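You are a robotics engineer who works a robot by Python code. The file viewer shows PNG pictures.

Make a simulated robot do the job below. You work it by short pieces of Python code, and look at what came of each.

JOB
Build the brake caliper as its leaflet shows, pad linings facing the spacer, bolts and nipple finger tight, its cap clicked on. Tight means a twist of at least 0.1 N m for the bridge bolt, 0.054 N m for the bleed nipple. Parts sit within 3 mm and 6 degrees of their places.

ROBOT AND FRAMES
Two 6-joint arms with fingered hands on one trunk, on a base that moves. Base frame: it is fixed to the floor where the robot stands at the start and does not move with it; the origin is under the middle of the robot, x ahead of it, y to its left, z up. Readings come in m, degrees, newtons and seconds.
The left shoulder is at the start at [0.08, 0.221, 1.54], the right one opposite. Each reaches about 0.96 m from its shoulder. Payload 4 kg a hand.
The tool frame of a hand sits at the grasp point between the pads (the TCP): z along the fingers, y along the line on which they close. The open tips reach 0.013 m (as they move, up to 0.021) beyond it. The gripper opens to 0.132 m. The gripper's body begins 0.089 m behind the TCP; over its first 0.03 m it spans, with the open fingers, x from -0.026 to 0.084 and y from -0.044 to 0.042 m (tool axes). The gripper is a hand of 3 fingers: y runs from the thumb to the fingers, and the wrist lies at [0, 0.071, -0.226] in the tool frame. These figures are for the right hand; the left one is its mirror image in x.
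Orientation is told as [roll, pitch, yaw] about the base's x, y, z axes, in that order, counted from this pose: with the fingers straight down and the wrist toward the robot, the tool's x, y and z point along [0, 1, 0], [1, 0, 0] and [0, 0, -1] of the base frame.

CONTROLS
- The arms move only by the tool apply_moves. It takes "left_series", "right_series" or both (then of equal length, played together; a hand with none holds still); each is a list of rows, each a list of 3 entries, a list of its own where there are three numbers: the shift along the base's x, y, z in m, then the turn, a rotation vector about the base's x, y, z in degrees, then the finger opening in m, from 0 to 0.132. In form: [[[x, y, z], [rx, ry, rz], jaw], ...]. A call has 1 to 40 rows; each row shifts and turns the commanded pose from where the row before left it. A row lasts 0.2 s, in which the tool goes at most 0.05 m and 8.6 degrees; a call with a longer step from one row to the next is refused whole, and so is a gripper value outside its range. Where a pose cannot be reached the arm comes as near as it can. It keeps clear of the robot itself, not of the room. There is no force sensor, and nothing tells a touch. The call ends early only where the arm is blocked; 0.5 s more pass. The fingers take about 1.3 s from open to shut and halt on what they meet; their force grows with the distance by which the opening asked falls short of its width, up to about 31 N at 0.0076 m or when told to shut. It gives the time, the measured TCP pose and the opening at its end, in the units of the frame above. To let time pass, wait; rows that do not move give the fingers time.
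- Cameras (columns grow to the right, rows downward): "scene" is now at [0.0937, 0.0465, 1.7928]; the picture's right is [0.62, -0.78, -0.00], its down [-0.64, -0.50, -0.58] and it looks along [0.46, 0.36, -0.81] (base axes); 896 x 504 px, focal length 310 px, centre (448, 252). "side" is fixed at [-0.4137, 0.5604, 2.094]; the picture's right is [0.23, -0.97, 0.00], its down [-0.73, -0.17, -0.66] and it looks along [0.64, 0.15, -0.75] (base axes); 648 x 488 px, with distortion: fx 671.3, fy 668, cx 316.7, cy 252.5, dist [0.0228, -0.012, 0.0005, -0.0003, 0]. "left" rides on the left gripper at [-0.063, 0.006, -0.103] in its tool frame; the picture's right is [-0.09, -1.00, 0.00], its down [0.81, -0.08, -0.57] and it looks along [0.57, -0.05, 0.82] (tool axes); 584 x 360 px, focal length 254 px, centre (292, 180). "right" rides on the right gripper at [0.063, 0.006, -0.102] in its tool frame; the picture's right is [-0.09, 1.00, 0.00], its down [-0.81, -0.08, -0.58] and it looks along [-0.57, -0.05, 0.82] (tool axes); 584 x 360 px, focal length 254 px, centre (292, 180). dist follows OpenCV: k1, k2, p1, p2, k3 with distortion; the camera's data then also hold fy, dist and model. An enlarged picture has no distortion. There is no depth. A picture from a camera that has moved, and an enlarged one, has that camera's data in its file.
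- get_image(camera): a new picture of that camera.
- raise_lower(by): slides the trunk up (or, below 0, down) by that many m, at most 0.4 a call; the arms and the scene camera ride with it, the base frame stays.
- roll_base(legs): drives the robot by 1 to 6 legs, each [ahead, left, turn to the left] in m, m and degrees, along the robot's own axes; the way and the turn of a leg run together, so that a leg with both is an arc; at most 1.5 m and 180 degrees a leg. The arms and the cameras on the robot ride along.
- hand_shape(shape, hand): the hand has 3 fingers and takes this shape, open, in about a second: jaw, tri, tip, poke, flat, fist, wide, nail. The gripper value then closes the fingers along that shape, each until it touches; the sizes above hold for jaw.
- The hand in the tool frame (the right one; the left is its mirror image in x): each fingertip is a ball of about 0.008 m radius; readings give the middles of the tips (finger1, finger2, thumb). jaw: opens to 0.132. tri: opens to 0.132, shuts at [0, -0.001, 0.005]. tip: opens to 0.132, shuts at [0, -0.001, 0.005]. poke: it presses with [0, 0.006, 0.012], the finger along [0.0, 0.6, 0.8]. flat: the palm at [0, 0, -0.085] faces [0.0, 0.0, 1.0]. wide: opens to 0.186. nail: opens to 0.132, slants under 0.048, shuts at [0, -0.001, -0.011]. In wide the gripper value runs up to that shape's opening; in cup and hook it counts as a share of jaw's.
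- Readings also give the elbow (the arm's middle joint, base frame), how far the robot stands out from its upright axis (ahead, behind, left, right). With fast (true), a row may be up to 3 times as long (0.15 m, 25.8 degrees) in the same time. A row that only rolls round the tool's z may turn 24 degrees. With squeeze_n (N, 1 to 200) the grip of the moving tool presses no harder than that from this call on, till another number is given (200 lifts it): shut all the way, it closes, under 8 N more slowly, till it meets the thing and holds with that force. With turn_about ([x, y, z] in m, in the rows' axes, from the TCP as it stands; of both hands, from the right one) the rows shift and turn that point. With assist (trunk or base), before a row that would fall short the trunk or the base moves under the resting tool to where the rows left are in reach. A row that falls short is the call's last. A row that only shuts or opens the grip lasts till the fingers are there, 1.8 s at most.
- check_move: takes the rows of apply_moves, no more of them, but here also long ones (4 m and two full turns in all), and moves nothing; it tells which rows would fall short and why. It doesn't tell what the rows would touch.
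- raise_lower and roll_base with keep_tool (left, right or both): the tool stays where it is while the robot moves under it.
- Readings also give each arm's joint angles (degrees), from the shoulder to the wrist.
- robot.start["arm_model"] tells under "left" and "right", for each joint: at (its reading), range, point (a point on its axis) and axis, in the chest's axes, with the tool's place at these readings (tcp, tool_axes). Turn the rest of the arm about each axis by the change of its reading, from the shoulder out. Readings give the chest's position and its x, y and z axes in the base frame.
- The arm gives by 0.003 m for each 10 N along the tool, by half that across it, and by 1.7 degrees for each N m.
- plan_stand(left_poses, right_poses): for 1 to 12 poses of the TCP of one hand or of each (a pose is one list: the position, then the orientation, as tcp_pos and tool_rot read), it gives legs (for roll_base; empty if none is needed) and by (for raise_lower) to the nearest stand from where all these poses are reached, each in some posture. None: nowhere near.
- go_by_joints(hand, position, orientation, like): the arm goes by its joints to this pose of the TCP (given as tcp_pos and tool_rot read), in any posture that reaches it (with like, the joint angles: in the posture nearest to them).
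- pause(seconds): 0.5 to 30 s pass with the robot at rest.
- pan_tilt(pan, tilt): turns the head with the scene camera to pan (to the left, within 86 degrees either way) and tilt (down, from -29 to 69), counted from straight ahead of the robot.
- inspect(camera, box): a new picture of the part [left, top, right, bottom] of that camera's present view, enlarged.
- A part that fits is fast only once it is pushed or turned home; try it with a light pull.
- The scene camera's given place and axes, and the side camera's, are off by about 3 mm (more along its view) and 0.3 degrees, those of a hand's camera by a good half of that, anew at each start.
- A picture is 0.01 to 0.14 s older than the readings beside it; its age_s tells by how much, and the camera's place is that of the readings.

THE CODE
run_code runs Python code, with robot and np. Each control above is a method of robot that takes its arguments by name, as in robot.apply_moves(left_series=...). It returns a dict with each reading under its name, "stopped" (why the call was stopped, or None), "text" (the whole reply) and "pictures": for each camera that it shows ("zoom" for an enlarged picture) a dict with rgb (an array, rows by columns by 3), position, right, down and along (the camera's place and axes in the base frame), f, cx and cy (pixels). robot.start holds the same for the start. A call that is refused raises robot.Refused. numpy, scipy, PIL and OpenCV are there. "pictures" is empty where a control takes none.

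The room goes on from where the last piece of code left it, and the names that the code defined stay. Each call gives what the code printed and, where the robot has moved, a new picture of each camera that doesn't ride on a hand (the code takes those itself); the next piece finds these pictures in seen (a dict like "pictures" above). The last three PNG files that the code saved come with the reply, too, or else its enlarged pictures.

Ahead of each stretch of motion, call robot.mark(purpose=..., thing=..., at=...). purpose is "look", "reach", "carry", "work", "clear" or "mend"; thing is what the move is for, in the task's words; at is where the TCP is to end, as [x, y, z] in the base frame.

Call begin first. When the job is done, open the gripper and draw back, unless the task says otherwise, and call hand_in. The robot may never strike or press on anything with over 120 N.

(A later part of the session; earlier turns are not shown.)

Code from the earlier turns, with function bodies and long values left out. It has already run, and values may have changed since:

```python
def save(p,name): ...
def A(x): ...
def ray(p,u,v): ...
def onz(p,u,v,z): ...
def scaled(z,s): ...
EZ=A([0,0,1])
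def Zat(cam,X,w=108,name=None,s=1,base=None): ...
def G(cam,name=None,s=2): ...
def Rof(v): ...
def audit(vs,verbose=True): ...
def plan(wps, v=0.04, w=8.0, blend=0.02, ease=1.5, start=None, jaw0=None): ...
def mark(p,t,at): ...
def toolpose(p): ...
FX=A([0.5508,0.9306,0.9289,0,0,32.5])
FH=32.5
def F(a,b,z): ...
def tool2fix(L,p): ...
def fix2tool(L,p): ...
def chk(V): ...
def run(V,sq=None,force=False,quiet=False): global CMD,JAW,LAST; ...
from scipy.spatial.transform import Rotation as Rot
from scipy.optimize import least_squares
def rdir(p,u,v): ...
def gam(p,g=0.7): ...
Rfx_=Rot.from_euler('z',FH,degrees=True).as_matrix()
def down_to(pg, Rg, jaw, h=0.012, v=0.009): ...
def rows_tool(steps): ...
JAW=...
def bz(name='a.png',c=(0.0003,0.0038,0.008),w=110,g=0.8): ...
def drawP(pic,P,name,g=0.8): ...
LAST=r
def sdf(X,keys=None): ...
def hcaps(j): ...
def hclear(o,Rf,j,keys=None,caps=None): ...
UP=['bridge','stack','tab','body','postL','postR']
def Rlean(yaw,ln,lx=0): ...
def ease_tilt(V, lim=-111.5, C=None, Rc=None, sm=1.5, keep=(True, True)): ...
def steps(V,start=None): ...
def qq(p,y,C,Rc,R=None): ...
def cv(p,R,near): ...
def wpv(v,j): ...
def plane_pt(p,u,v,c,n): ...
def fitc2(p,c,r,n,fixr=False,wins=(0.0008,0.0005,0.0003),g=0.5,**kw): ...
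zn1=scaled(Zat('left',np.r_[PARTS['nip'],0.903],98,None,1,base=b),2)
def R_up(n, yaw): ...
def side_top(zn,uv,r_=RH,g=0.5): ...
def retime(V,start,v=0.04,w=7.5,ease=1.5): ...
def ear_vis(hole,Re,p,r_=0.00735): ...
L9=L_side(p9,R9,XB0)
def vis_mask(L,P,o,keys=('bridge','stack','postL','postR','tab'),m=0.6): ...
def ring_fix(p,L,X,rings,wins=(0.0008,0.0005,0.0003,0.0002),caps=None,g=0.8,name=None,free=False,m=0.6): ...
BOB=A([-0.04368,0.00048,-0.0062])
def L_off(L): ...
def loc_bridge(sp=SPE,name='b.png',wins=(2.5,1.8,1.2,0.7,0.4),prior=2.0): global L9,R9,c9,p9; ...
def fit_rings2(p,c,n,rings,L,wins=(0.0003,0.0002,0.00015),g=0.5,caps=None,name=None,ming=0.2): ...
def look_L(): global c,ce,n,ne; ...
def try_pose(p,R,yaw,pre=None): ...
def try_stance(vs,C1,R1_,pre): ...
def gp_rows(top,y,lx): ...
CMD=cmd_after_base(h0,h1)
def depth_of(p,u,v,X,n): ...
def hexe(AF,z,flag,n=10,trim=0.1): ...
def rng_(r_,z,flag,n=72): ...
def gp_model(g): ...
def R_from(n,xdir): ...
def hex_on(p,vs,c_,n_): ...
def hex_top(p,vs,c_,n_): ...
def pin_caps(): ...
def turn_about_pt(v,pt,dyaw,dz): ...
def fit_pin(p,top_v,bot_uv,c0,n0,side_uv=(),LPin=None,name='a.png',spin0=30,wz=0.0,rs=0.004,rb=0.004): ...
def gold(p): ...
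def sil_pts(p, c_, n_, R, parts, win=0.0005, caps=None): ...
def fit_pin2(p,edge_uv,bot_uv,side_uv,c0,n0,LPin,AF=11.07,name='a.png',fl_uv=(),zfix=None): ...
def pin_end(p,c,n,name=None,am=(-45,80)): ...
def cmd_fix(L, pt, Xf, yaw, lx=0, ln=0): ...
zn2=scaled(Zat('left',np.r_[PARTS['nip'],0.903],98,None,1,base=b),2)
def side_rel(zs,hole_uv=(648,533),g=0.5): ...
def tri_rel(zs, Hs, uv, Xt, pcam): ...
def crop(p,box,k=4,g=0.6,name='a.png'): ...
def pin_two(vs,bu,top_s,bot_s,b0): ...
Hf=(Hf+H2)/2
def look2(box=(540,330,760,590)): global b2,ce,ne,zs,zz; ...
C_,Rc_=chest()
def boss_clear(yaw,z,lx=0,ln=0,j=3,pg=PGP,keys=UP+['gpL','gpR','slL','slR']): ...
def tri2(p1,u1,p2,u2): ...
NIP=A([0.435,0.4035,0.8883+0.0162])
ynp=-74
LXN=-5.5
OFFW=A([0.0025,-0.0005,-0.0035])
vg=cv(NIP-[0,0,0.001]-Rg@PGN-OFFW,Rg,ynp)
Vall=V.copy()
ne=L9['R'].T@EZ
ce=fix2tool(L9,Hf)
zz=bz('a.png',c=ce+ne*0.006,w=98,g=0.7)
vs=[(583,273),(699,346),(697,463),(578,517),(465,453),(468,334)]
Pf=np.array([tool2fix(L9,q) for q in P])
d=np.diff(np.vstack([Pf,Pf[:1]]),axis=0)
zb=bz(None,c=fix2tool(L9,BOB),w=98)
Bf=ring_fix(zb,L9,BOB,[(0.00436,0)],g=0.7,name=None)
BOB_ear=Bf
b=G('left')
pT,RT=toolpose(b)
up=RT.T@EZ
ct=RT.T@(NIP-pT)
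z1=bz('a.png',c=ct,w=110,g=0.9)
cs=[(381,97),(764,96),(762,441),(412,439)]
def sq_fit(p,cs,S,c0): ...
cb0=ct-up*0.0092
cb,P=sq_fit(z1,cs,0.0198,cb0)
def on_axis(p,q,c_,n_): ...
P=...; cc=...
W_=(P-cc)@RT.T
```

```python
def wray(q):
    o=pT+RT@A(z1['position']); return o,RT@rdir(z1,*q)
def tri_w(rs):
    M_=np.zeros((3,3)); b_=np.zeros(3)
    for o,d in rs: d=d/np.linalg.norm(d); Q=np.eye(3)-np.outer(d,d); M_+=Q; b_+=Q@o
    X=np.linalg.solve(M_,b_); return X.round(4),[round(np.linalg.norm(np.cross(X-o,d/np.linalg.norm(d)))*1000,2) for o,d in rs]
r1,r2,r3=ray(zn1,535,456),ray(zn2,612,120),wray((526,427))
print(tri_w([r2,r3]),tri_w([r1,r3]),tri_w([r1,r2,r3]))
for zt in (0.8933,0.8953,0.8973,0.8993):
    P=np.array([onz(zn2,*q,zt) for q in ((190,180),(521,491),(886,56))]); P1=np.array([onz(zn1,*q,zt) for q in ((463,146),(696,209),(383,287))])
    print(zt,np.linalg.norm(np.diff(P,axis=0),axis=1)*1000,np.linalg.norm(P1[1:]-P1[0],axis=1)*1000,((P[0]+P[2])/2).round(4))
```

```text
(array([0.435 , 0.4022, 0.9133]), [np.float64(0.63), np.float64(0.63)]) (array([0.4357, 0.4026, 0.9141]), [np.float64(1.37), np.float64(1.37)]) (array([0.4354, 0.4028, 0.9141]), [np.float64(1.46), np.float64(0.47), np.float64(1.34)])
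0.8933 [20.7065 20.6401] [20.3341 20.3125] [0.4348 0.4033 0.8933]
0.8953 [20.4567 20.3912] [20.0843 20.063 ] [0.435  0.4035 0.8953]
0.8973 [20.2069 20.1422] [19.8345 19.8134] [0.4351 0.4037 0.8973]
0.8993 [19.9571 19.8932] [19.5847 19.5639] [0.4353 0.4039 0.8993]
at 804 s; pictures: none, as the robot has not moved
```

```python
SB=0.0206; cb,P=sq_fit(z1,cs,SB,cb0); ch=cb+up*0.00965; print(ch*1000,(pT+RT@ch).round(4)); NIP=pT+RT@ch
PGN=A([0.0001,0.0044,0.0045]); errR=RT@Rof(CMD).T; Rg=Rlean(ynp+0.5,0,LXN)
ptgt=CMD[:3]+(NIP+[0,0,-0.0012+0.003]-errR@Rg@PGN-pT)
V=down_to(ptgt,Rg,0.016,h=0.012,v=0.008); print(len(V),steps(V),chk(V),(V[:,:3]-CMD[:3]).round(4),V[:,3:].round(3),[qq(v[:3]+OFFW,0,C_,Rc_,Rof(v))[1] for v in V])
```

```text
sides [20.74 21.02 20.51 20.72]
[-0.9393  0.5719 28.0299] [0.4339 0.4016 0.906 ]
5 (np.float64(0.006), np.float64(3.77)) ok [[-0.0004 -0.     -0.0022]
 [-0.0012 -0.0001 -0.0075]
 [-0.0016 -0.0001 -0.0133]
 [-0.0016 -0.0001 -0.0193]
 [-0.0016 -0.0001 -0.0218]] [[ -7.293  -1.454 -78.533   0.022]
 [ -5.883  -1.548 -75.016   0.018]
 [ -5.274  -1.562 -73.5     0.016]
 [ -5.274  -1.562 -73.5     0.016]
 [ -5.274  -1.562 -73.5     0.016]] [-112, -113, -113, -112, -112]
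at 804 s; pictures: scene, side
```

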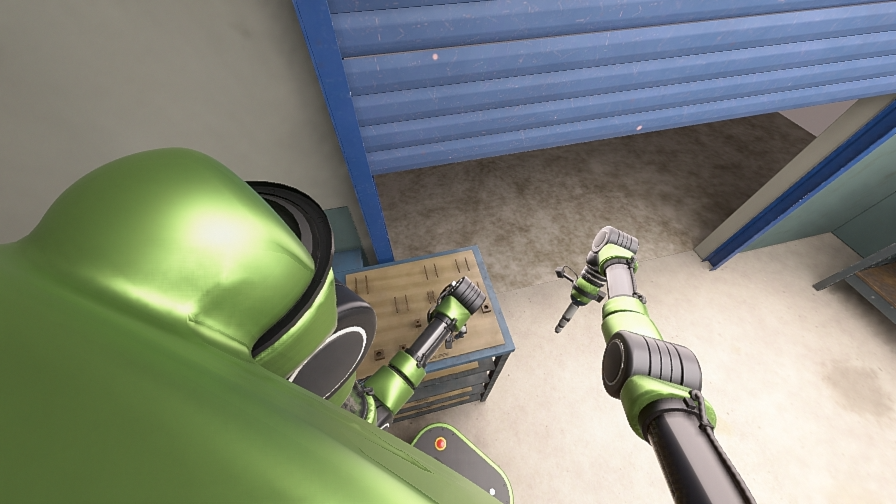

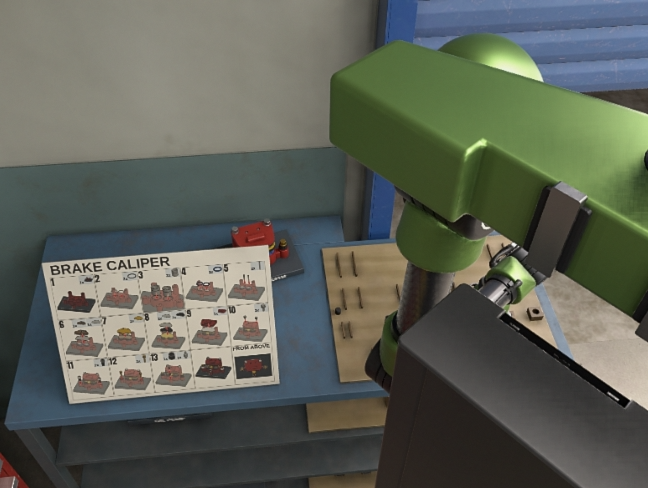

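```python
r=run(V,sq=4,force=True); print(LAST['left_fingertips'],LAST['left_joint angles'])
b=G('left'); pT,RT=toolpose(b); up=RT.T@EZ; ct=RT.T@(NIP-pT); print(ct*1000,up)
z2=bz('a.png',c=A([0.0003,0.0038,0.008]),w=110,g=0.9)
```

```text
t 804.9 stop None | tcp [0.4322 0.4072 0.9138] tilt [-5.3  -1.81] yaw -73.19 | meas-cmd mm [ 2.3 -1.4 -2.3] [-0.03 -0.25  0.31] | open 0.0161 trunk 1.5797
[[-0.0125, 0.0166, 0.0048], [0.0122, 0.0163, 0.0049], [0.0003, -0.0172, 0.0041]] [-0.2, -9.5, 0.0, 96.2, -23.3, -112.4, -44.0]
[-0.1167  4.2811  6.7106] [ 0.0032  0.1    -0.995 ]
at 805 s; pictures: scene, side, a.png
```

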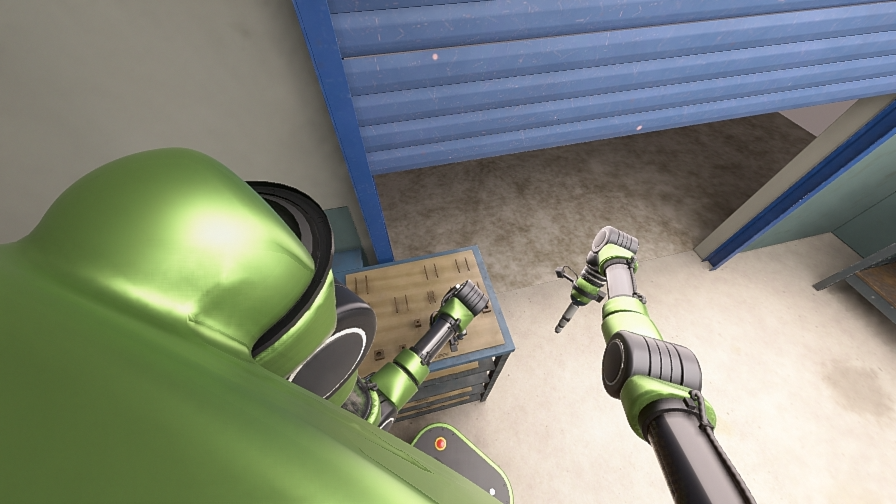

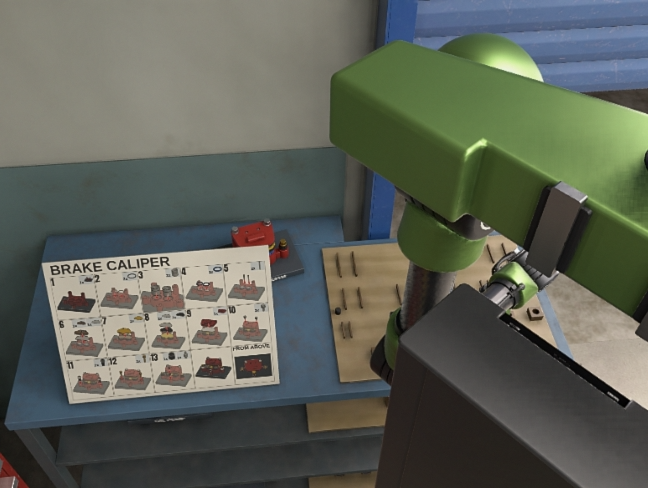

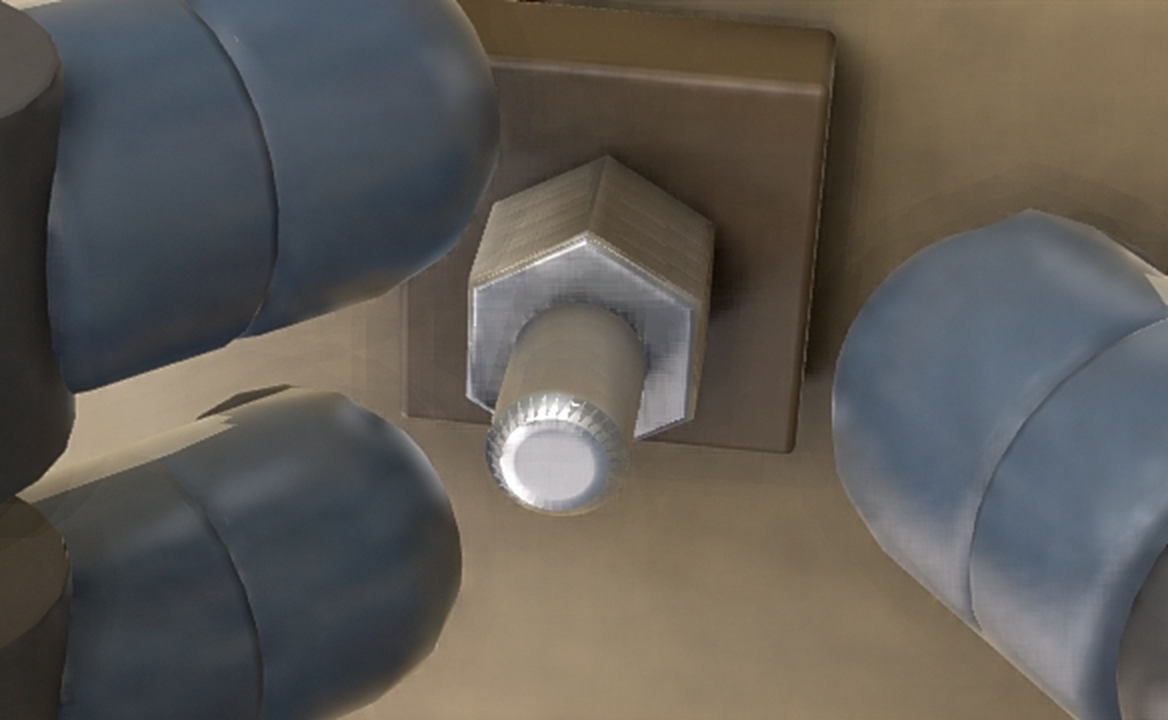

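```python
vs=[(587,236),(696,305),(693,417),(467,397),(471,288)]
for dz in (-0.002,0,0.002):
    P=np.array([plane_pt(z2,*q,ct-up*dz,up) for q in vs]); cc=P[1:].mean(0); print(dz,(cc*1000).round(2),(np.linalg.norm(P-cc,axis=1)*1000).round(2),np.linalg.norm(P-cc,axis=1).mean()*1000)
    Pb=np.array([plane_pt(z2,*q,cc-up*0.00965,up) for q in ((829,89),(792,451),(403,416))]); print('   block',np.linalg.norm(np.diff(Pb,axis=0),axis=1)*1000,(((Pb[0]+Pb[2])/2+up*0.00965)*1000).round(2),on_axis(z2,(553,464),cc,up))
```

```text
-0.002 [-1.95  4.19  4.69] [5.94 5.91 6.01 6.03 5.84] 5.944677401849648
   block [19.7366 19.9138] [-1.69  4.2   4.69] (np.float64(0.009763089852349586), np.float64(8.594626167930814e-06))
0 [-0.8   4.16  6.7 ] [6.05 6.02 6.12 6.14 5.95] 6.055656673644636
   block [20.0746 20.2549] [-0.64  4.15  6.7 ] (np.float64(0.00994535383894463), np.float64(8.755076481546309e-06))
0.002 [0.34 4.13 8.71] [6.16 6.13 6.24 6.25 6.06] 6.166635945439627
   block [20.4126 20.5959] [0.41 4.1  8.7 ] (np.float64(0.010127617825539732), np.float64(8.915526795163478e-06))
at 805 s; pictures: none, as the robot has not moved
```

```python
e=(A([-0.6,4.16,7.0])-A([0.1,4.55,3.0])); print(e)
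V=rows_tool([(e[0]*0.7,e[1]*0.6,e[2]*0.6,0.013),(*e,0.009),(*e,0.005),(*e,0.001)])
r=run(V,sq=4,force=chk(V)=='ok'); print(LAST['left_fingertips'])
z3=bz('a.png',c=A([0.0003,0.0038,0.008]),w=110,g=0.9)
```

```text
[-0.7  -0.39  4.  ]
t 806.8 stop None | tcp [0.4318 0.4068 0.9086] tilt [-5.3  -1.81] yaw -73.19 | meas-cmd mm [ 2.6 -1.6 -3.4] [-0.03 -0.25  0.31] | open 0.0067 trunk 1.5797
[[-0.012, 0.0113, 0.0039], [0.012, 0.0099, 0.0044], [0.0001, -0.0088, 0.0028]]
at 807 s; pictures: scene, side, a.png
```

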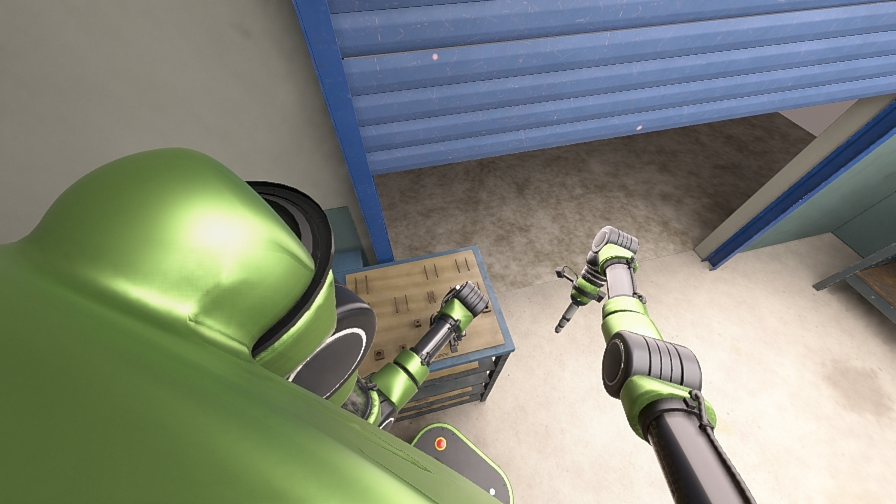

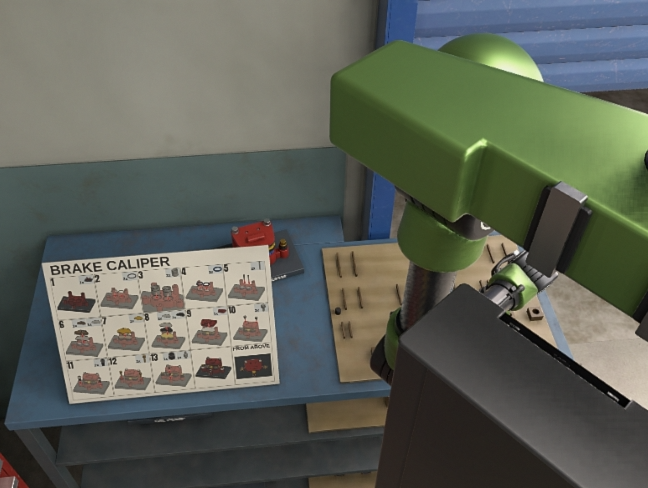

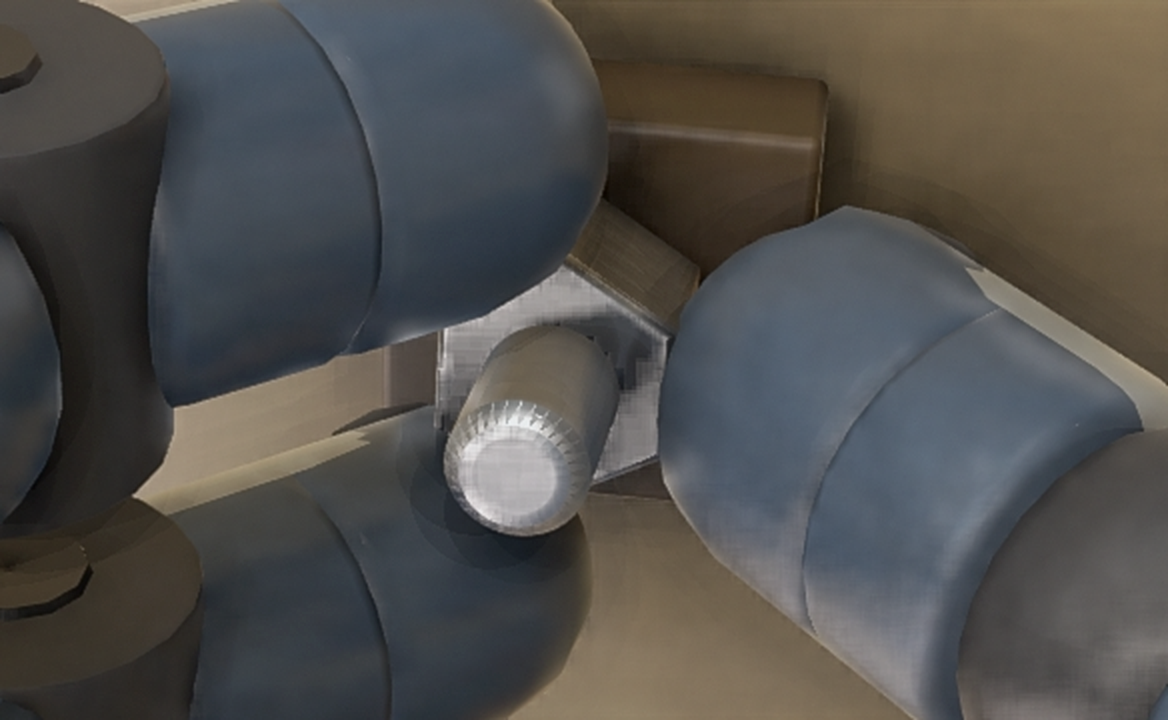

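```python
b=G('left'); pT,RT=toolpose(b); up=RT.T@EZ; ct=RT.T@(NIP-pT); print(ct*1000)
def nip_model(AF=10.48,zt=9.95,thr=True):
    return np.vstack([hexe(AF,0,0),hexe(AF+0.4,-7.8,0),rng_(2.95,0,0,40),rng_(2.95,zt-1,0,40),rng_(1.9,zt,0,30)])
def drawN(p,c_,n_,spin,name='a.png',g=0.8,M_=None):
    R=R_from(n_,[np.cos(np.radians(spin)),np.sin(np.radians(spin)),0]); M_=nip_model() if M_ is None else M_; drawP(p,c_+M_[:,:3]@R.T/1000,name,g)
eu=[(580,273),(620,301),(660,331),(666,345),(661,400),(640,465),(600,482),(438,340),(437,380),(436,420)]
def fit_nip(p,eu,top_uv,c0,n0,spin0=30,AF=10.48,zt=0.00995,xfix=None,wx=1.0,extra=None):
    def un(x): n_=A([x[3],x[4],-1.]); n_/=np.linalg.norm(n_); return x[:3],n_,R_from(n_,[np.cos(x[5]),np.sin(x[5]),0])
    def res(x):
        c_,n_,R=un(x); out=[]
        for q in eu:
            d=R.T@(plane_pt(p,*q,c_,n_)-c_)*1e3; out.append(max(d[0]*np.cos(a)+d[1]*np.sin(a) for a in np.radians(60*np.arange(6)))-AF/2)
        out+=list((plane_pt(p,*top_uv,c_+n_*zt,n_)-c_-n_*zt)[:2]*2e3)
        if xfix is not None: out.append((c_[0]-xfix)*1e3*wx)
        if extra is not None: out+=list(extra(c_,n_,R))
        return A(out)
    s=least_squares(res,np.r_[c0,-n0[0]/n0[2],-n0[1]/n0[2],np.radians(spin0)],loss='soft_l1',f_scale=0.08,x_scale=[1e-3]*3+[0.03]*3); c_,n_,R=un(s.x)
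    print('hex top',(c_*1000).round(2),'deg',np.degrees(n_[:2]).round(2),'rms',np.sqrt(np.mean(s.fun**2)).round(3),'spin',round(np.degrees(s.x[5]),1)); return c_,n_,np.degrees(s.x[5])
for xf in (None,-0.0005,0.0,0.0005): cN,nN,sN=fit_nip(z3,eu,(510,480),ct,up,xfix=xf)
cN,nN,sN=fit_nip(z3,eu,(510,480),ct,up,xfix=0.0); drawN(z3,cN,nN,sN)
print('block corner',[(plane_pt(z3,822,143,ct-up*(0.00965+d),up)*1000).round(2) for d in (-0.001,0,0.001)],'before',(plane_pt(z2,829,89,A([-0.0008,0.00416,0.0067])-up*0.00965,up)*1000).round(2))
```

```text
[0.7368 5.4663 3.5495]
hex top [-1.04  5.51  3.18] deg [-5.28  8.18] rms 0.066 spin 28.1
hex top [-0.52  5.52  4.02] deg [-5.22  8.14] rms 0.077 spin 28.1
hex top [-0.04  5.53  4.8 ] deg [-5.16  8.13] rms 0.105 spin 28.5
hex top [0.44 5.53 5.59] deg [-5.07  8.17] rms 0.138 spin 29.3
hex top [-0.04  5.53  4.8 ] deg [-5.16  8.13] rms 0.105 spin 28.5
block corner [array([-10.37,  -6.13,  11.05]), array([-9.91, -6.23, 12.04]), array([-9.45, -6.34, 13.04])] before [-11.19  -6.56  15.29]
at 807 s; pictures: a.png
```

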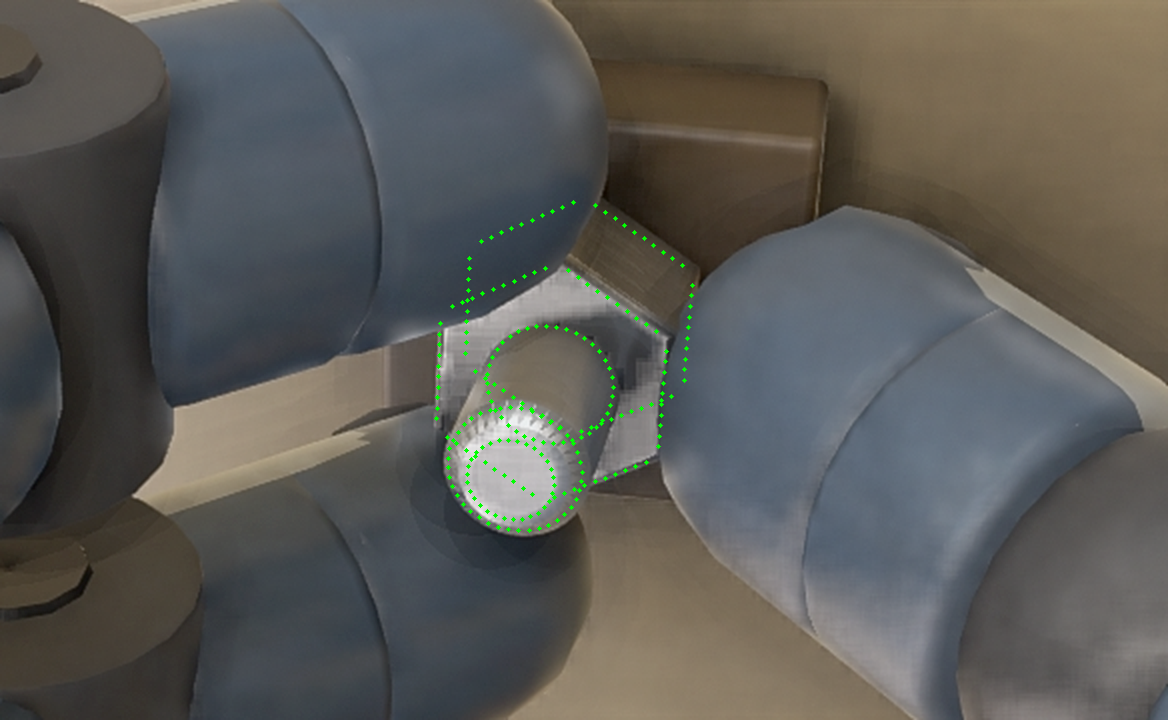

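```python
cN,nN,sN=fit_nip(z3,eu,(510,480),ct,up,xfix=-0.0005); c0=CMD.copy()
V=np.array([np.r_[turn_about_pt(c0,cN,dy,z_),JAW] for z_,dy in ((0.0015,-0.2),(0.0045,-1),(0.009,-2.5),(0.0135,-4.5),(0.016,-6))]); print(chk(V),[qq(v[:3]+OFFW,0,C_,Rc_,Rof(v))[1] for v in V])
mark('carry','bleed nipple',F(BOB[0],BOB[1],0.008)); r=run(V,sq=4,force=True); print(LAST['left_fingertips'])
z4=bz('a.png',c=A([0.0003,0.0038,0.008]),w=110,g=0.9)
```

```text
hex top [-0.52  5.52  4.02] deg [-5.22  8.14] rms 0.077 spin 28.1
ok [-112, -112, -112, -112, -112]
t 808.2 stop None | tcp [0.4321 0.4065 0.9247] tilt [-5.5  -1.07] yaw -79.0 | meas-cmd mm [ 2.3 -2.  -3.3] [-0.09 -0.07  0.5 ] | open 0.0068 trunk 1.5797
[[-0.012, 0.0113, 0.0039], [0.012, 0.0099, 0.0044], [0.0001, -0.0088, 0.0028]]
at 808 s; pictures: scene, side, a.png
```

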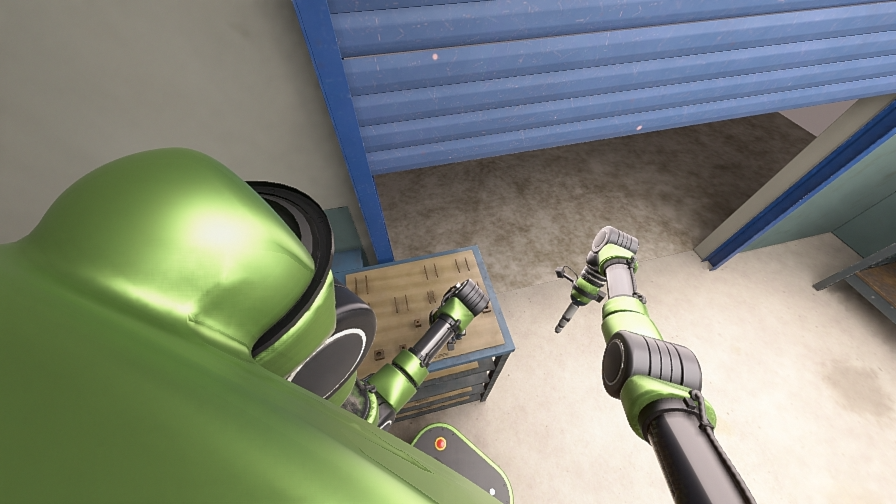

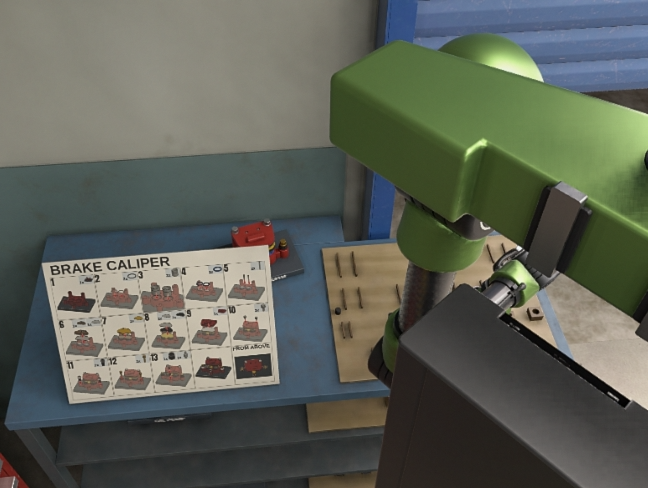

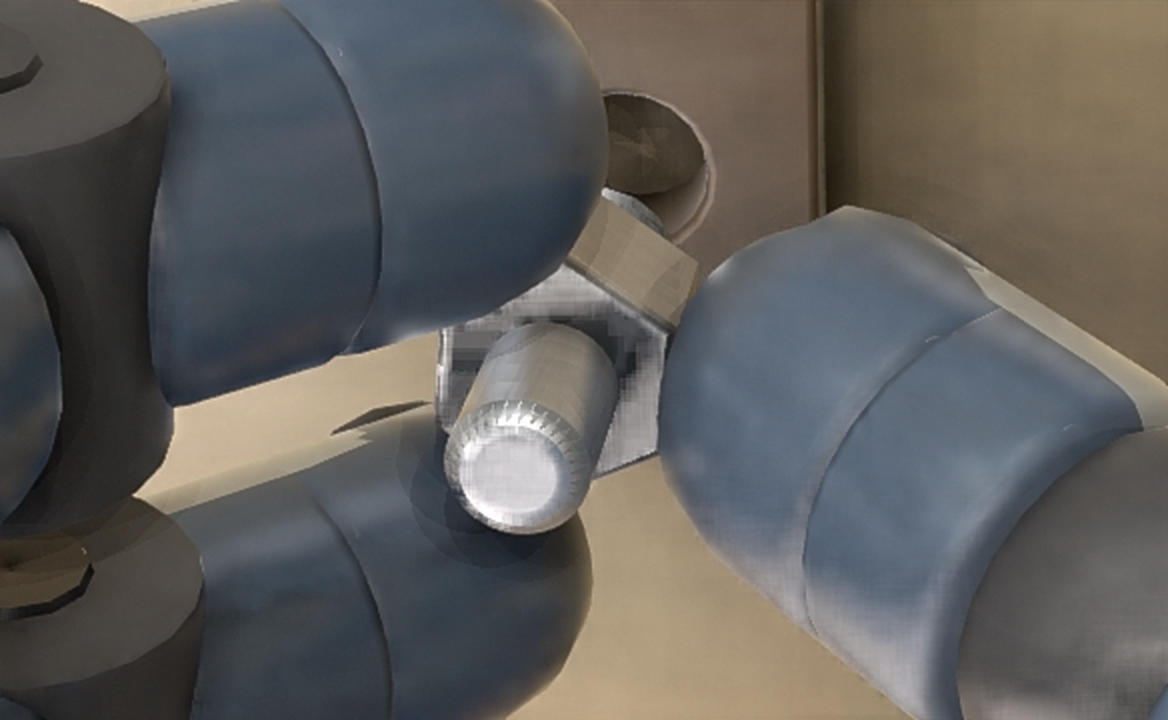

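```python
b=G('left'); pT,RT=toolpose(b); up=RT.T@EZ; Xn=pT+RT@cN
s1=scaled(Zat('scene',Xn+[0,0,0.005],60,None,1),1); s2=scaled(Zat('side',Xn+[0,0,0.005],80,None,1),2); save(gam(s1,0.7),'a.png'); save(gam(s2,0.7),'b.png')
z4=bz(None,c=cN-nN*0.008,w=98); crop(z4,(420,150,820,560),k=2,g=0.8,name='c.png')
```

```text
at 808 s; pictures: a.png, b.png, c.png
```

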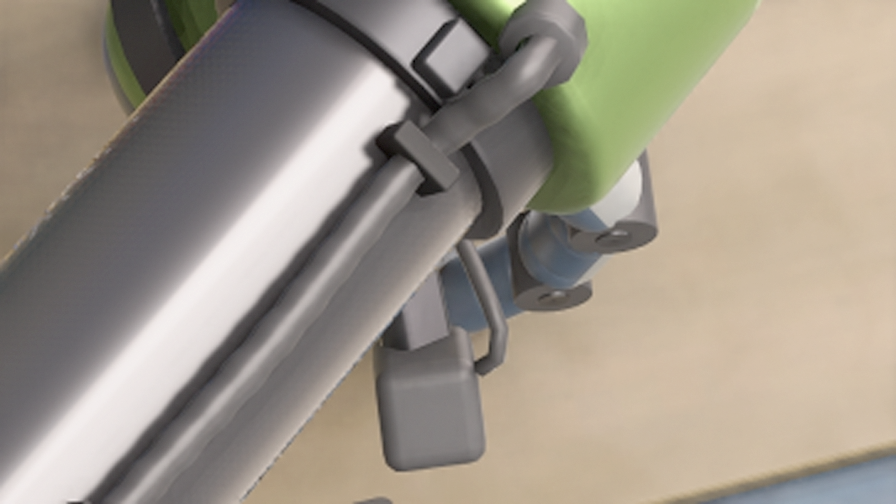

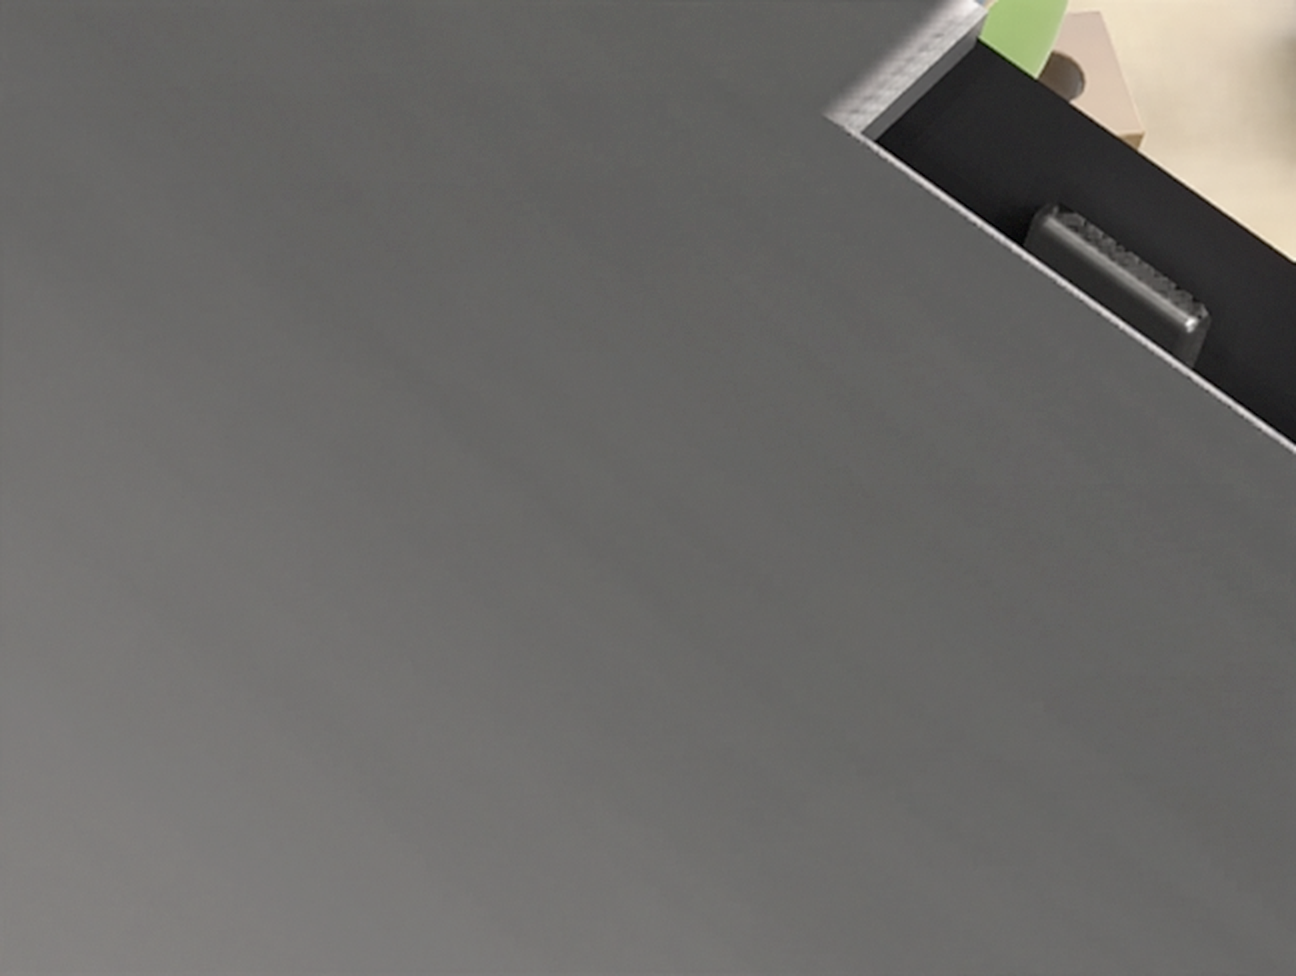

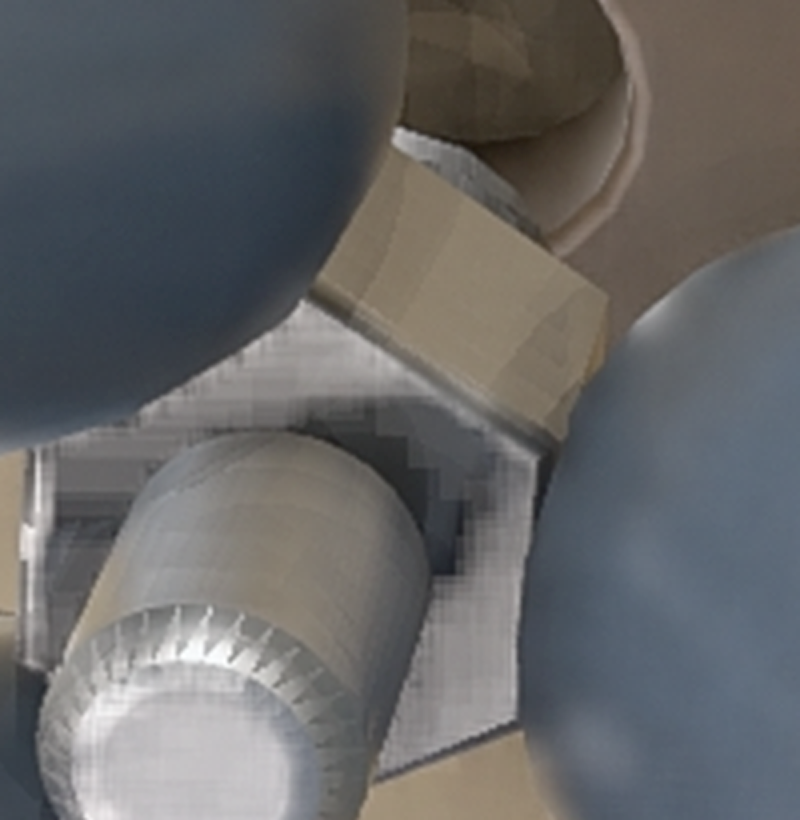

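```python
cr=lambda q:(420+q[0]/2-0.25,150+q[1]/2-0.25)
eu=[cr(q) for q in ((315,296),(420,367),(535,447),(538,470),(505,726),(440,752),(385,775),(27,460),(24,560),(22,650))]
hb=[cr(q) for q in ((398,148),(500,220),(600,293))]; tu=[cr(q) for q in ((397,128),(430,133),(470,152))]
tb=[cr(q) for q in ((150,485),(200,448),(270,432),(340,450),(395,495),(425,555))]
top_uv=cr((183,770))
def extra(c_,n_,R):
    out=[]
    for q in hb:
        d=R.T@(plane_pt(z4,*q,c_-n_*0.0080,n_)-c_)*1e3; out.append(max(d[0]*np.cos(a)+d[1]*np.sin(a) for a in np.radians(60*np.arange(6)))-10.9/2)
    return out
for xf in (-0.0008,-0.0003,0.0002):
    c_,n_,s_=fit_nip(z4,eu,top_uv,cN,nN,xfix=xf,wx=3); print('   hex bottom res',np.round(extra(c_,n_,R_from(n_,[np.cos(np.radians(s_)),np.sin(np.radians(s_)),0])),2),'tube r',[round(np.linalg.norm(plane_pt(z4,*q,c_,n_)-c_)*1000,2) for q in tb])
    for LT in (0.0155,0.0163): print('   thread r',LT,[round(np.linalg.norm(plane_pt(z4,*q,c_-n_*LT,n_)-(c_-n_*LT))*1000,2) for q in tu])
cN,nN,sN=fit_nip(z4,eu,top_uv,cN,nN,xfix=-0.0003,wx=3)
drawN(z4,cN,nN,sN,M_=np.vstack([nip_model(),rng_(3.5,-16.3,0,50)]))
# block hole radius
zq=bz(None,c=RT.T@(NIP-[0,0,0.00965]-pT),w=98); cbk=RT.T@(NIP-[0,0,0.00965]-pT); print(fitc2(zq,cbk,0.004,up,g=0.8))
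```

```text
hex top [-0.8   5.5   4.12] deg [-5.16  8.64] rms 0.017 spin 27.7
   hex bottom res [0.15 0.1  0.01] tube r [np.float64(2.95), np.float64(2.75), np.float64(2.73), np.float64(2.77), np.float64(2.88), np.float64(3.06)]
   thread r 0.0155 [np.float64(3.54), np.float64(3.53), np.float64(3.46)]
   thread r 0.0163 [np.float64(3.24), np.float64(3.21), np.float64(3.14)]
hex top [-0.3   5.5   4.95] deg [-5.05  8.67] rms 0.03 spin 28.2
   hex bottom res [0.2  0.17 0.1 ] tube r [np.float64(2.97), np.float64(2.78), np.float64(2.76), np.float64(2.8), np.float64(2.91), np.float64(3.09)]
   thread r 0.0155 [np.float64(3.59), np.float64(3.59), np.float64(3.52)]
   thread r 0.0163 [np.float64(3.3), np.float64(3.27), np.float64(3.19)]
hex top [0.2  5.5  5.78] deg [-4.94  8.7 ] rms 0.066 spin 28.9
   hex bottom res [0.24 0.25 0.21] tube r [np.float64(3.0), np.float64(2.81), np.float64(2.8), np.float64(2.84), np.float64(2.94), np.float64(3.12)]
   thread r 0.0155 [np.float64(3.65), np.float64(3.65), np.float64(3.58)]
   thread r 0.0163 [np.float64(3.35), np.float64(3.33), np.float64(3.25)]
hex top [-0.3   5.5   4.95] deg [-5.05  8.67] rms 0.03 spin 28.2
(array([0.0019, 0.0027, 0.0278]), np.float64(0.004098859706033049), 38, 68)
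at 808 s; pictures: a.png
```

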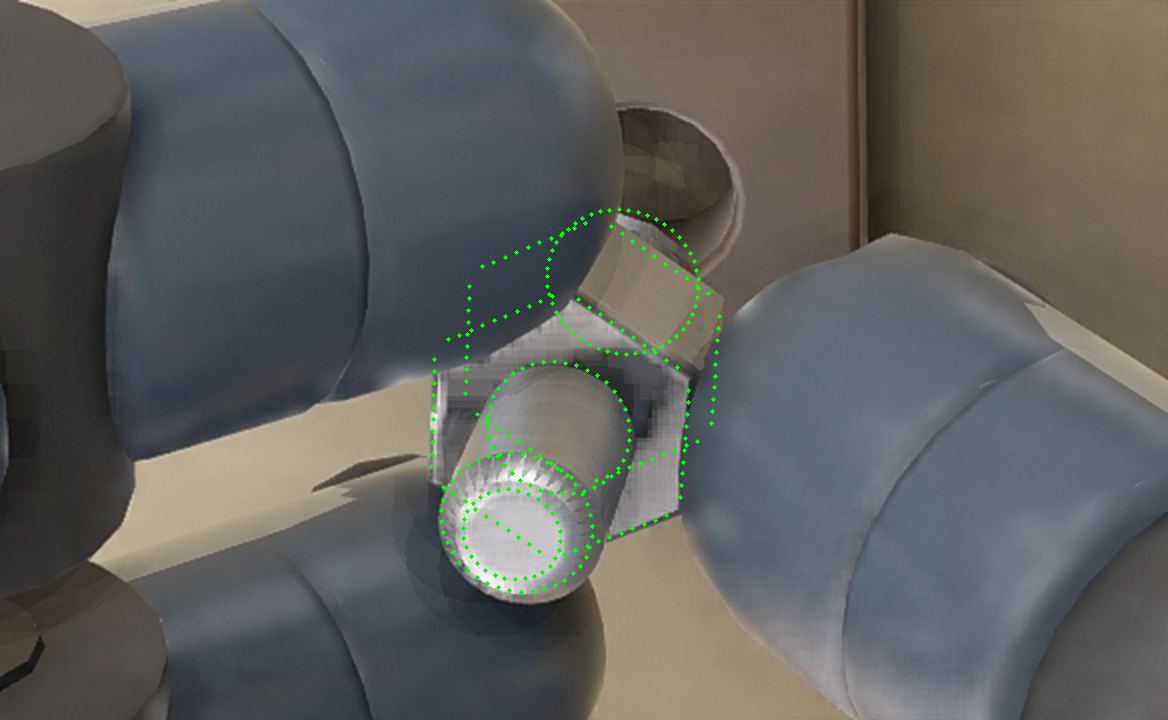

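```python
cN,nN,sN=fit_nip(z4,eu,top_uv,cN,nN,xfix=-0.0006,wx=3); LN=0.0163; BOB=(BOB*2+BOB_ear)/3
def caps_now(tips=None):
    tips=A(LAST['left_fingertips'] if tips is None else tips)*1000+[0.4,1.3,0]; base=hcaps(3); out=[]
    for i,(nm,a,b,r_) in enumerate(base):
        k=i//5; d=tips[k]-base[5*k][1]; f=[(1,0.8),(0.8,0.8),(0.8,0.4),(0.4,0.4),(0.4,0)][i%5]; out.append((nm,a+d*f[0],b+d*f[1],r_))
    return out
CN=caps_now(); endN=cN-nN*LN
def nip_pose(yaw,lx,ln,h):
    Rf=Rlean(yaw-FH,ln,lx); return (BOB+[0,0,h])*1000-Rf@endN*1000,Rf
for lx,ln in ((-8.6,5),(-6,3),(-4,1),(-8.6,0),(-4,5),(-2,-1)):
    print('lx',lx,'ln',ln,'nipple tilt',round(np.degrees(np.arccos((Rlean(0,ln,lx)@nN)[2])),1))
    for h in (0.0015,-0.002,-0.005): print('   h',h,[(y,)+hclear(*nip_pose(y,lx,ln,h),0,UP,CN) for y in (-85,-80,-75,-70)])
```

```text
hex top [-0.6   5.5   4.45] deg [-5.12  8.66] rms 0.014 spin 27.9
lx -8.6 ln 5 nipple tilt 0.2
   h 0.0015 [(-85, -3.5, 'tm', 'bridge'), (-80, -2.1, 'f2', 'tab'), (-75, -3.3, 'f2', 'tab'), (-70, -4.4, 'f2', 'tab')]
   h -0.002 [(-85, -4.3, 'tp', 'bridge'), (-80, -0.1, 'f2', 'tab'), (-75, -1.3, 'f2', 'tab'), (-70, -2.5, 'f2', 'tab')]
   h -0.005 [(-85, -4.4, 'tp', 'bridge'), (-80, 0.0, 'tm', 'stack'), (-75, 0.4, 'f2', 'tab'), (-70, -0.8, 'f2', 'tab')]
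lx -6 ln 3 nipple tilt 3.4
   h 0.0015 [(-85, -2.1, 'tm', 'bridge'), (-80, -1.4, 'f2', 'tab'), (-75, -2.3, 'f2', 'tab'), (-70, -3.5, 'f2', 'tab')]
   h -0.002 [(-85, -3.2, 'tp', 'bridge'), (-80, 0.6, 'f2', 'tab'), (-75, -0.3, 'f2', 'tab'), (-70, -1.5, 'f2', 'tab')]
   h -0.005 [(-85, -3.7, 'tp', 'bridge'), (-80, 0.5, 'tp', 'bridge'), (-75, 1.3, 'f2', 'tab'), (-70, 0.3, 'f2', 'tab')]
lx -4 ln 1 nipple tilt 6.3
   h 0.0015 [(-85, -0.6, 'tm', 'bridge'), (-80, -0.9, 'f2', 'tab'), (-75, -1.8, 'f2', 'tab'), (-70, -2.7, 'f2', 'tab')]
   h -0.002 [(-85, -1.3, 'tp', 'bridge'), (-80, 1.2, 'f2', 'tab'), (-75, 0.3, 'f2', 'tab'), (-70, -0.7, 'f2', 'tab')]
   h -0.005 [(-85, -2.3, 'tp', 'bridge'), (-80, 1.8, 'tp', 'bridge'), (-75, 2.1, 'f2', 'tab'), (-70, 1.0, 'f2', 'tab')]
lx -8.6 ln 0 nipple tilt 5.1
   h 0.0015 [(-85, -1.3, 'f2', 'tab'), (-80, -2.2, 'f2', 'tab'), (-75, -3.0, 'f2', 'tab'), (-70, -4.2, 'f2', 'tab')]
   h -0.002 [(-85, -0.0, 'tp', 'bridge'), (-80, -0.3, 'f2', 'tab'), (-75, -1.3, 'f2', 'tab'), (-70, -2.3, 'f2', 'tab')]
   h -0.005 [(-85, -0.1, 'tp', 'bridge'), (-80, 1.3, 'f2', 'tab'), (-75, 0.3, 'f2', 'tab'), (-70, -0.7, 'f2', 'tab')]
lx -4 ln 5 nipple tilt 4.7
   h 0.0015 [(-85, -4.1, 'tm', 'bridge'), (-80, -0.7, 'f2', 'tab'), (-75, -1.7, 'f2', 'tab'), (-70, -2.8, 'f2', 'tab')]
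   h -0.002 [(-85, -4.8, 'tp', 'bridge'), (-80, -1.1, 'tp', 'bridge'), (-75, 0.5, 'f2', 'tab'), (-70, -0.6, 'f2', 'tab')]
   h -0.005 [(-85, -6.2, 'tp', 'bridge'), (-80, -2.0, 'tp', 'bridge'), (-75, 1.3, 'f2', 'body'), (-70, 0.5, 'f2', 'body')]
lx -2 ln -1 nipple tilt 9.1
   h 0.0015 [(-85, 0.6, 'f2', 'tab'), (-80, -0.4, 'f2', 'tab'), (-75, -1.3, 'f2', 'tab'), (-70, -2.2, 'f2', 'tab')]
   h -0.002 [(-85, 0.8, 'tp', 'bridge'), (-80, 1.9, 'f2', 'tab'), (-75, 0.9, 'f2', 'tab'), (-70, -0.1, 'f2', 'tab')]
   h -0.005 [(-85, -0.4, 'tp', 'bridge'), (-80, 3.5, 'tp', 'bridge'), (-75, 2.9, 'f2', 'tab'), (-70, 1.8, 'f2', 'tab')]
at 808 s; pictures: none, as the robot has not moved
```

```python
from scipy.optimize import minimize
def hclear_f(o,Rf,caps,keys=UP):
    best={}
    for nm,a,b,r_ in caps:
        X=(a+np.linspace(0,1,12)[:,None]*(b-a))@Rf.T+o
        for k,d in sdf(X,keys).items(): best[(nm,k)]=min(best.get((nm,k),99),d.min()-r_)
    return best
def best_pose(h,tmax,off=(0,0)):
    out=[]
    for yaw in np.arange(-100,-64,1.5):
        for t_ in (tmax,):
            for az in np.arange(0,360,20.):
                nd=A([np.sin(np.radians(t_))*np.cos(np.radians(az)),np.sin(np.radians(t_))*np.sin(np.radians(az)),np.cos(np.radians(t_))])
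                Rf=Rot.from_rotvec(np.cross(EZ,nd)/max(np.sin(np.radians(t_)),1e-9)*np.radians(t_)).as_matrix()@R_up(nN,yaw-FH)
                o=(BOB+[off[0]/1000,off[1]/1000,h/1000])*1000-Rf@endN*1000; cl=hclear_f(o,Rf,CN); k=min(cl,key=cl.get); out.append((round(cl[k],2),yaw,az,k))
    return sorted(out,reverse=True)[:3]
for h,tm in ((0,0.01),(0,4),(0,7),(-2,4),(-4,2)): print(h,tm,best_pose(h,tm,(-0.4,0)))
```

```text
0 0.01 [(np.float64(-0.94), np.float64(-80.5), np.float64(340.0), ('f2', 'tab')), (np.float64(-0.94), np.float64(-80.5), np.float64(320.0), ('f2', 'tab')), (np.float64(-0.94), np.float64(-80.5), np.float64(300.0), ('f2', 'tab'))]
0 4 [(np.float64(0.11), np.float64(-82.0), np.float64(200.0), ('f2', 'tab')), (np.float64(0.09), np.float64(-83.5), np.float64(180.0), ('tp', 'bridge')), (np.float64(0.07), np.float64(-80.5), np.float64(220.0), ('f2', 'tab'))]
0 7 [(np.float64(0.99), np.float64(-83.5), np.float64(200.0), ('f2', 'tab')), (np.float64(0.91), np.float64(-82.0), np.float64(220.0), ('tm', 'bridge')), (np.float64(0.86), np.float64(-80.5), np.float64(220.0), ('f2', 'tab'))]
-2 4 [(np.float64(1.01), np.float64(-80.5), np.float64(200.0), ('f2', 'tab')), (np.float64(0.98), np.float64(-79.0), np.float64(220.0), ('f2', 'tab')), (np.float64(0.87), np.float64(-82.0), np.float64(180.0), ('tp', 'bridge'))]
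-4 2 [(np.float64(1.38), np.float64(-79.0), np.float64(200.0), ('f2', 'tab')), (np.float64(1.31), np.float64(-77.5), np.float64(240.0), ('f2', 'tab')), (np.float64(1.2), np.float64(-77.5), np.float64(220.0), ('f2', 'tab'))]
at 808 s; pictures: none, as the robot has not moved
```

```python
def R_nip(yaw,t_,az=200):
    nd=A([np.sin(np.radians(t_))*np.cos(np.radians(az)),np.sin(np.radians(t_))*np.sin(np.radians(az)),np.cos(np.radians(t_))]); ax=np.cross(EZ,nd); ax=ax/max(np.linalg.norm(ax),1e-9)*np.radians(t_)
    return Rot.from_rotvec(ax).as_matrix()@R_up(nN,yaw-FH)
def pc2(V,off,caps,keys=None):
    out=[]
    for v in V:
        o=Rfx_.T@(v[:3]+off-FX[:3])*1000
        if np.linalg.norm(o)<200: out.append(hclear(o,Rfx_.T@Rof(v),0,keys,caps))
    return out
Rb=Rfx_@R_nip(-83,6.5); OFFW=A([0.0025,-0.001,-0.0035])
vm=cv(F(*(BOB+[-0.009,0,0.007]))-Rb@endN-OFFW,Rb,-83); print(vm); c0=CMD.copy()
pre=vm[:3]+Rfx_@A([-0.020,-0.022,0.003])
V1=plan([(c0[0]+0.004,c0[1]+0.02,0.944,-83,JAW,*c0[3:5]),(0.465,0.75,0.955,-83,JAW,*vm[3:5]),(*pre,-83,JAW,*vm[3:5]),wpv(vm,JAW)],v=0.028,w=4,blend=0.02,ease=3.0)
V1e,s_=ease_tilt(V1,lim=-113); V=retime(V1e,np.r_[CMD,JAW],v=0.028,w=4,ease=3.0); print(len(V),s_,steps(V),audit(V),chk(V))
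NC=[('nip',(cN+nN*0.007)*1000,(endN+nN*0.0035)*1000,3.6)]
print(pc2(V,OFFW,CN+NC)); print(V.round(3))
```

```text
[  0.5025   0.9082   0.9534  -4.1043   0.0974 -83.1378]
22 [0. 0. 0. 0. 0. 0. 0. 0. 0. 0. 0. 0. 0. 0. 0. 0. 0. 0. 0. 0. 0.] (np.float64(0.0269), np.float64(1.61)) {'joint': (2.918, 0), 'elbow': (76.886, 21), 'leaf': (0.034, 21), 'camleaf': (0.036, 17), 'post': (0.146, 16), 'wall': (0.141, 21)} ok
[(99,), (85.8, 'tp', 'boss'), (64.2, 'tp', 'tab'), (46.4, 'tm', 'boss'), (27.3, 'tm', 'tab'), (14.0, 'td', 'tab'), (7.7, 'nip', 'boss'), (5.4, 'f2', 'tab')]
[[  0.43    0.412   0.931  -5.408  -1.002 -80.097   0.001]
 [  0.432   0.423   0.938  -5.4    -0.996 -81.712   0.001]
 [  0.435   0.444   0.944  -5.34   -0.945 -82.813   0.001]
 [  0.438   0.471   0.945  -5.236  -0.857 -82.998   0.001]
 [  0.44    0.498   0.946  -5.128  -0.766 -83.      0.001]
 [  0.443   0.524   0.947  -5.019  -0.675 -83.      0.001]
 [  0.446   0.551   0.948  -4.911  -0.583 -83.      0.001]
 [  0.448   0.578   0.949  -4.803  -0.492 -83.      0.001]
 [  0.451   0.604   0.95   -4.694  -0.4   -83.      0.001]
 [  0.453   0.631   0.951  -4.586  -0.309 -83.      0.001]
 [  0.456   0.658   0.952  -4.478  -0.218 -83.      0.001]
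 [  0.459   0.685   0.953  -4.369  -0.126 -83.      0.001]
 [  0.461   0.711   0.954  -4.261  -0.035 -83.      0.001]
 [  0.464   0.738   0.955  -4.164   0.047 -83.      0.001]
 [  0.469   0.764   0.955  -4.109   0.093 -83.      0.001]
 [  0.475   0.791   0.955  -4.104   0.097 -83.      0.001]
 [  0.482   0.817   0.956  -4.104   0.097 -83.      0.001]
 [  0.488   0.843   0.956  -4.104   0.097 -83.      0.001]
 [  0.495   0.869   0.956  -4.104   0.097 -83.01    0.001]
 [  0.499   0.891   0.955  -4.104   0.097 -83.059   0.001]
 [  0.502   0.904   0.954  -4.104   0.097 -83.117   0.001]
 [  0.502   0.908   0.953  -4.104   0.097 -83.138   0.001]]
at 808 s; pictures: scene, side
```

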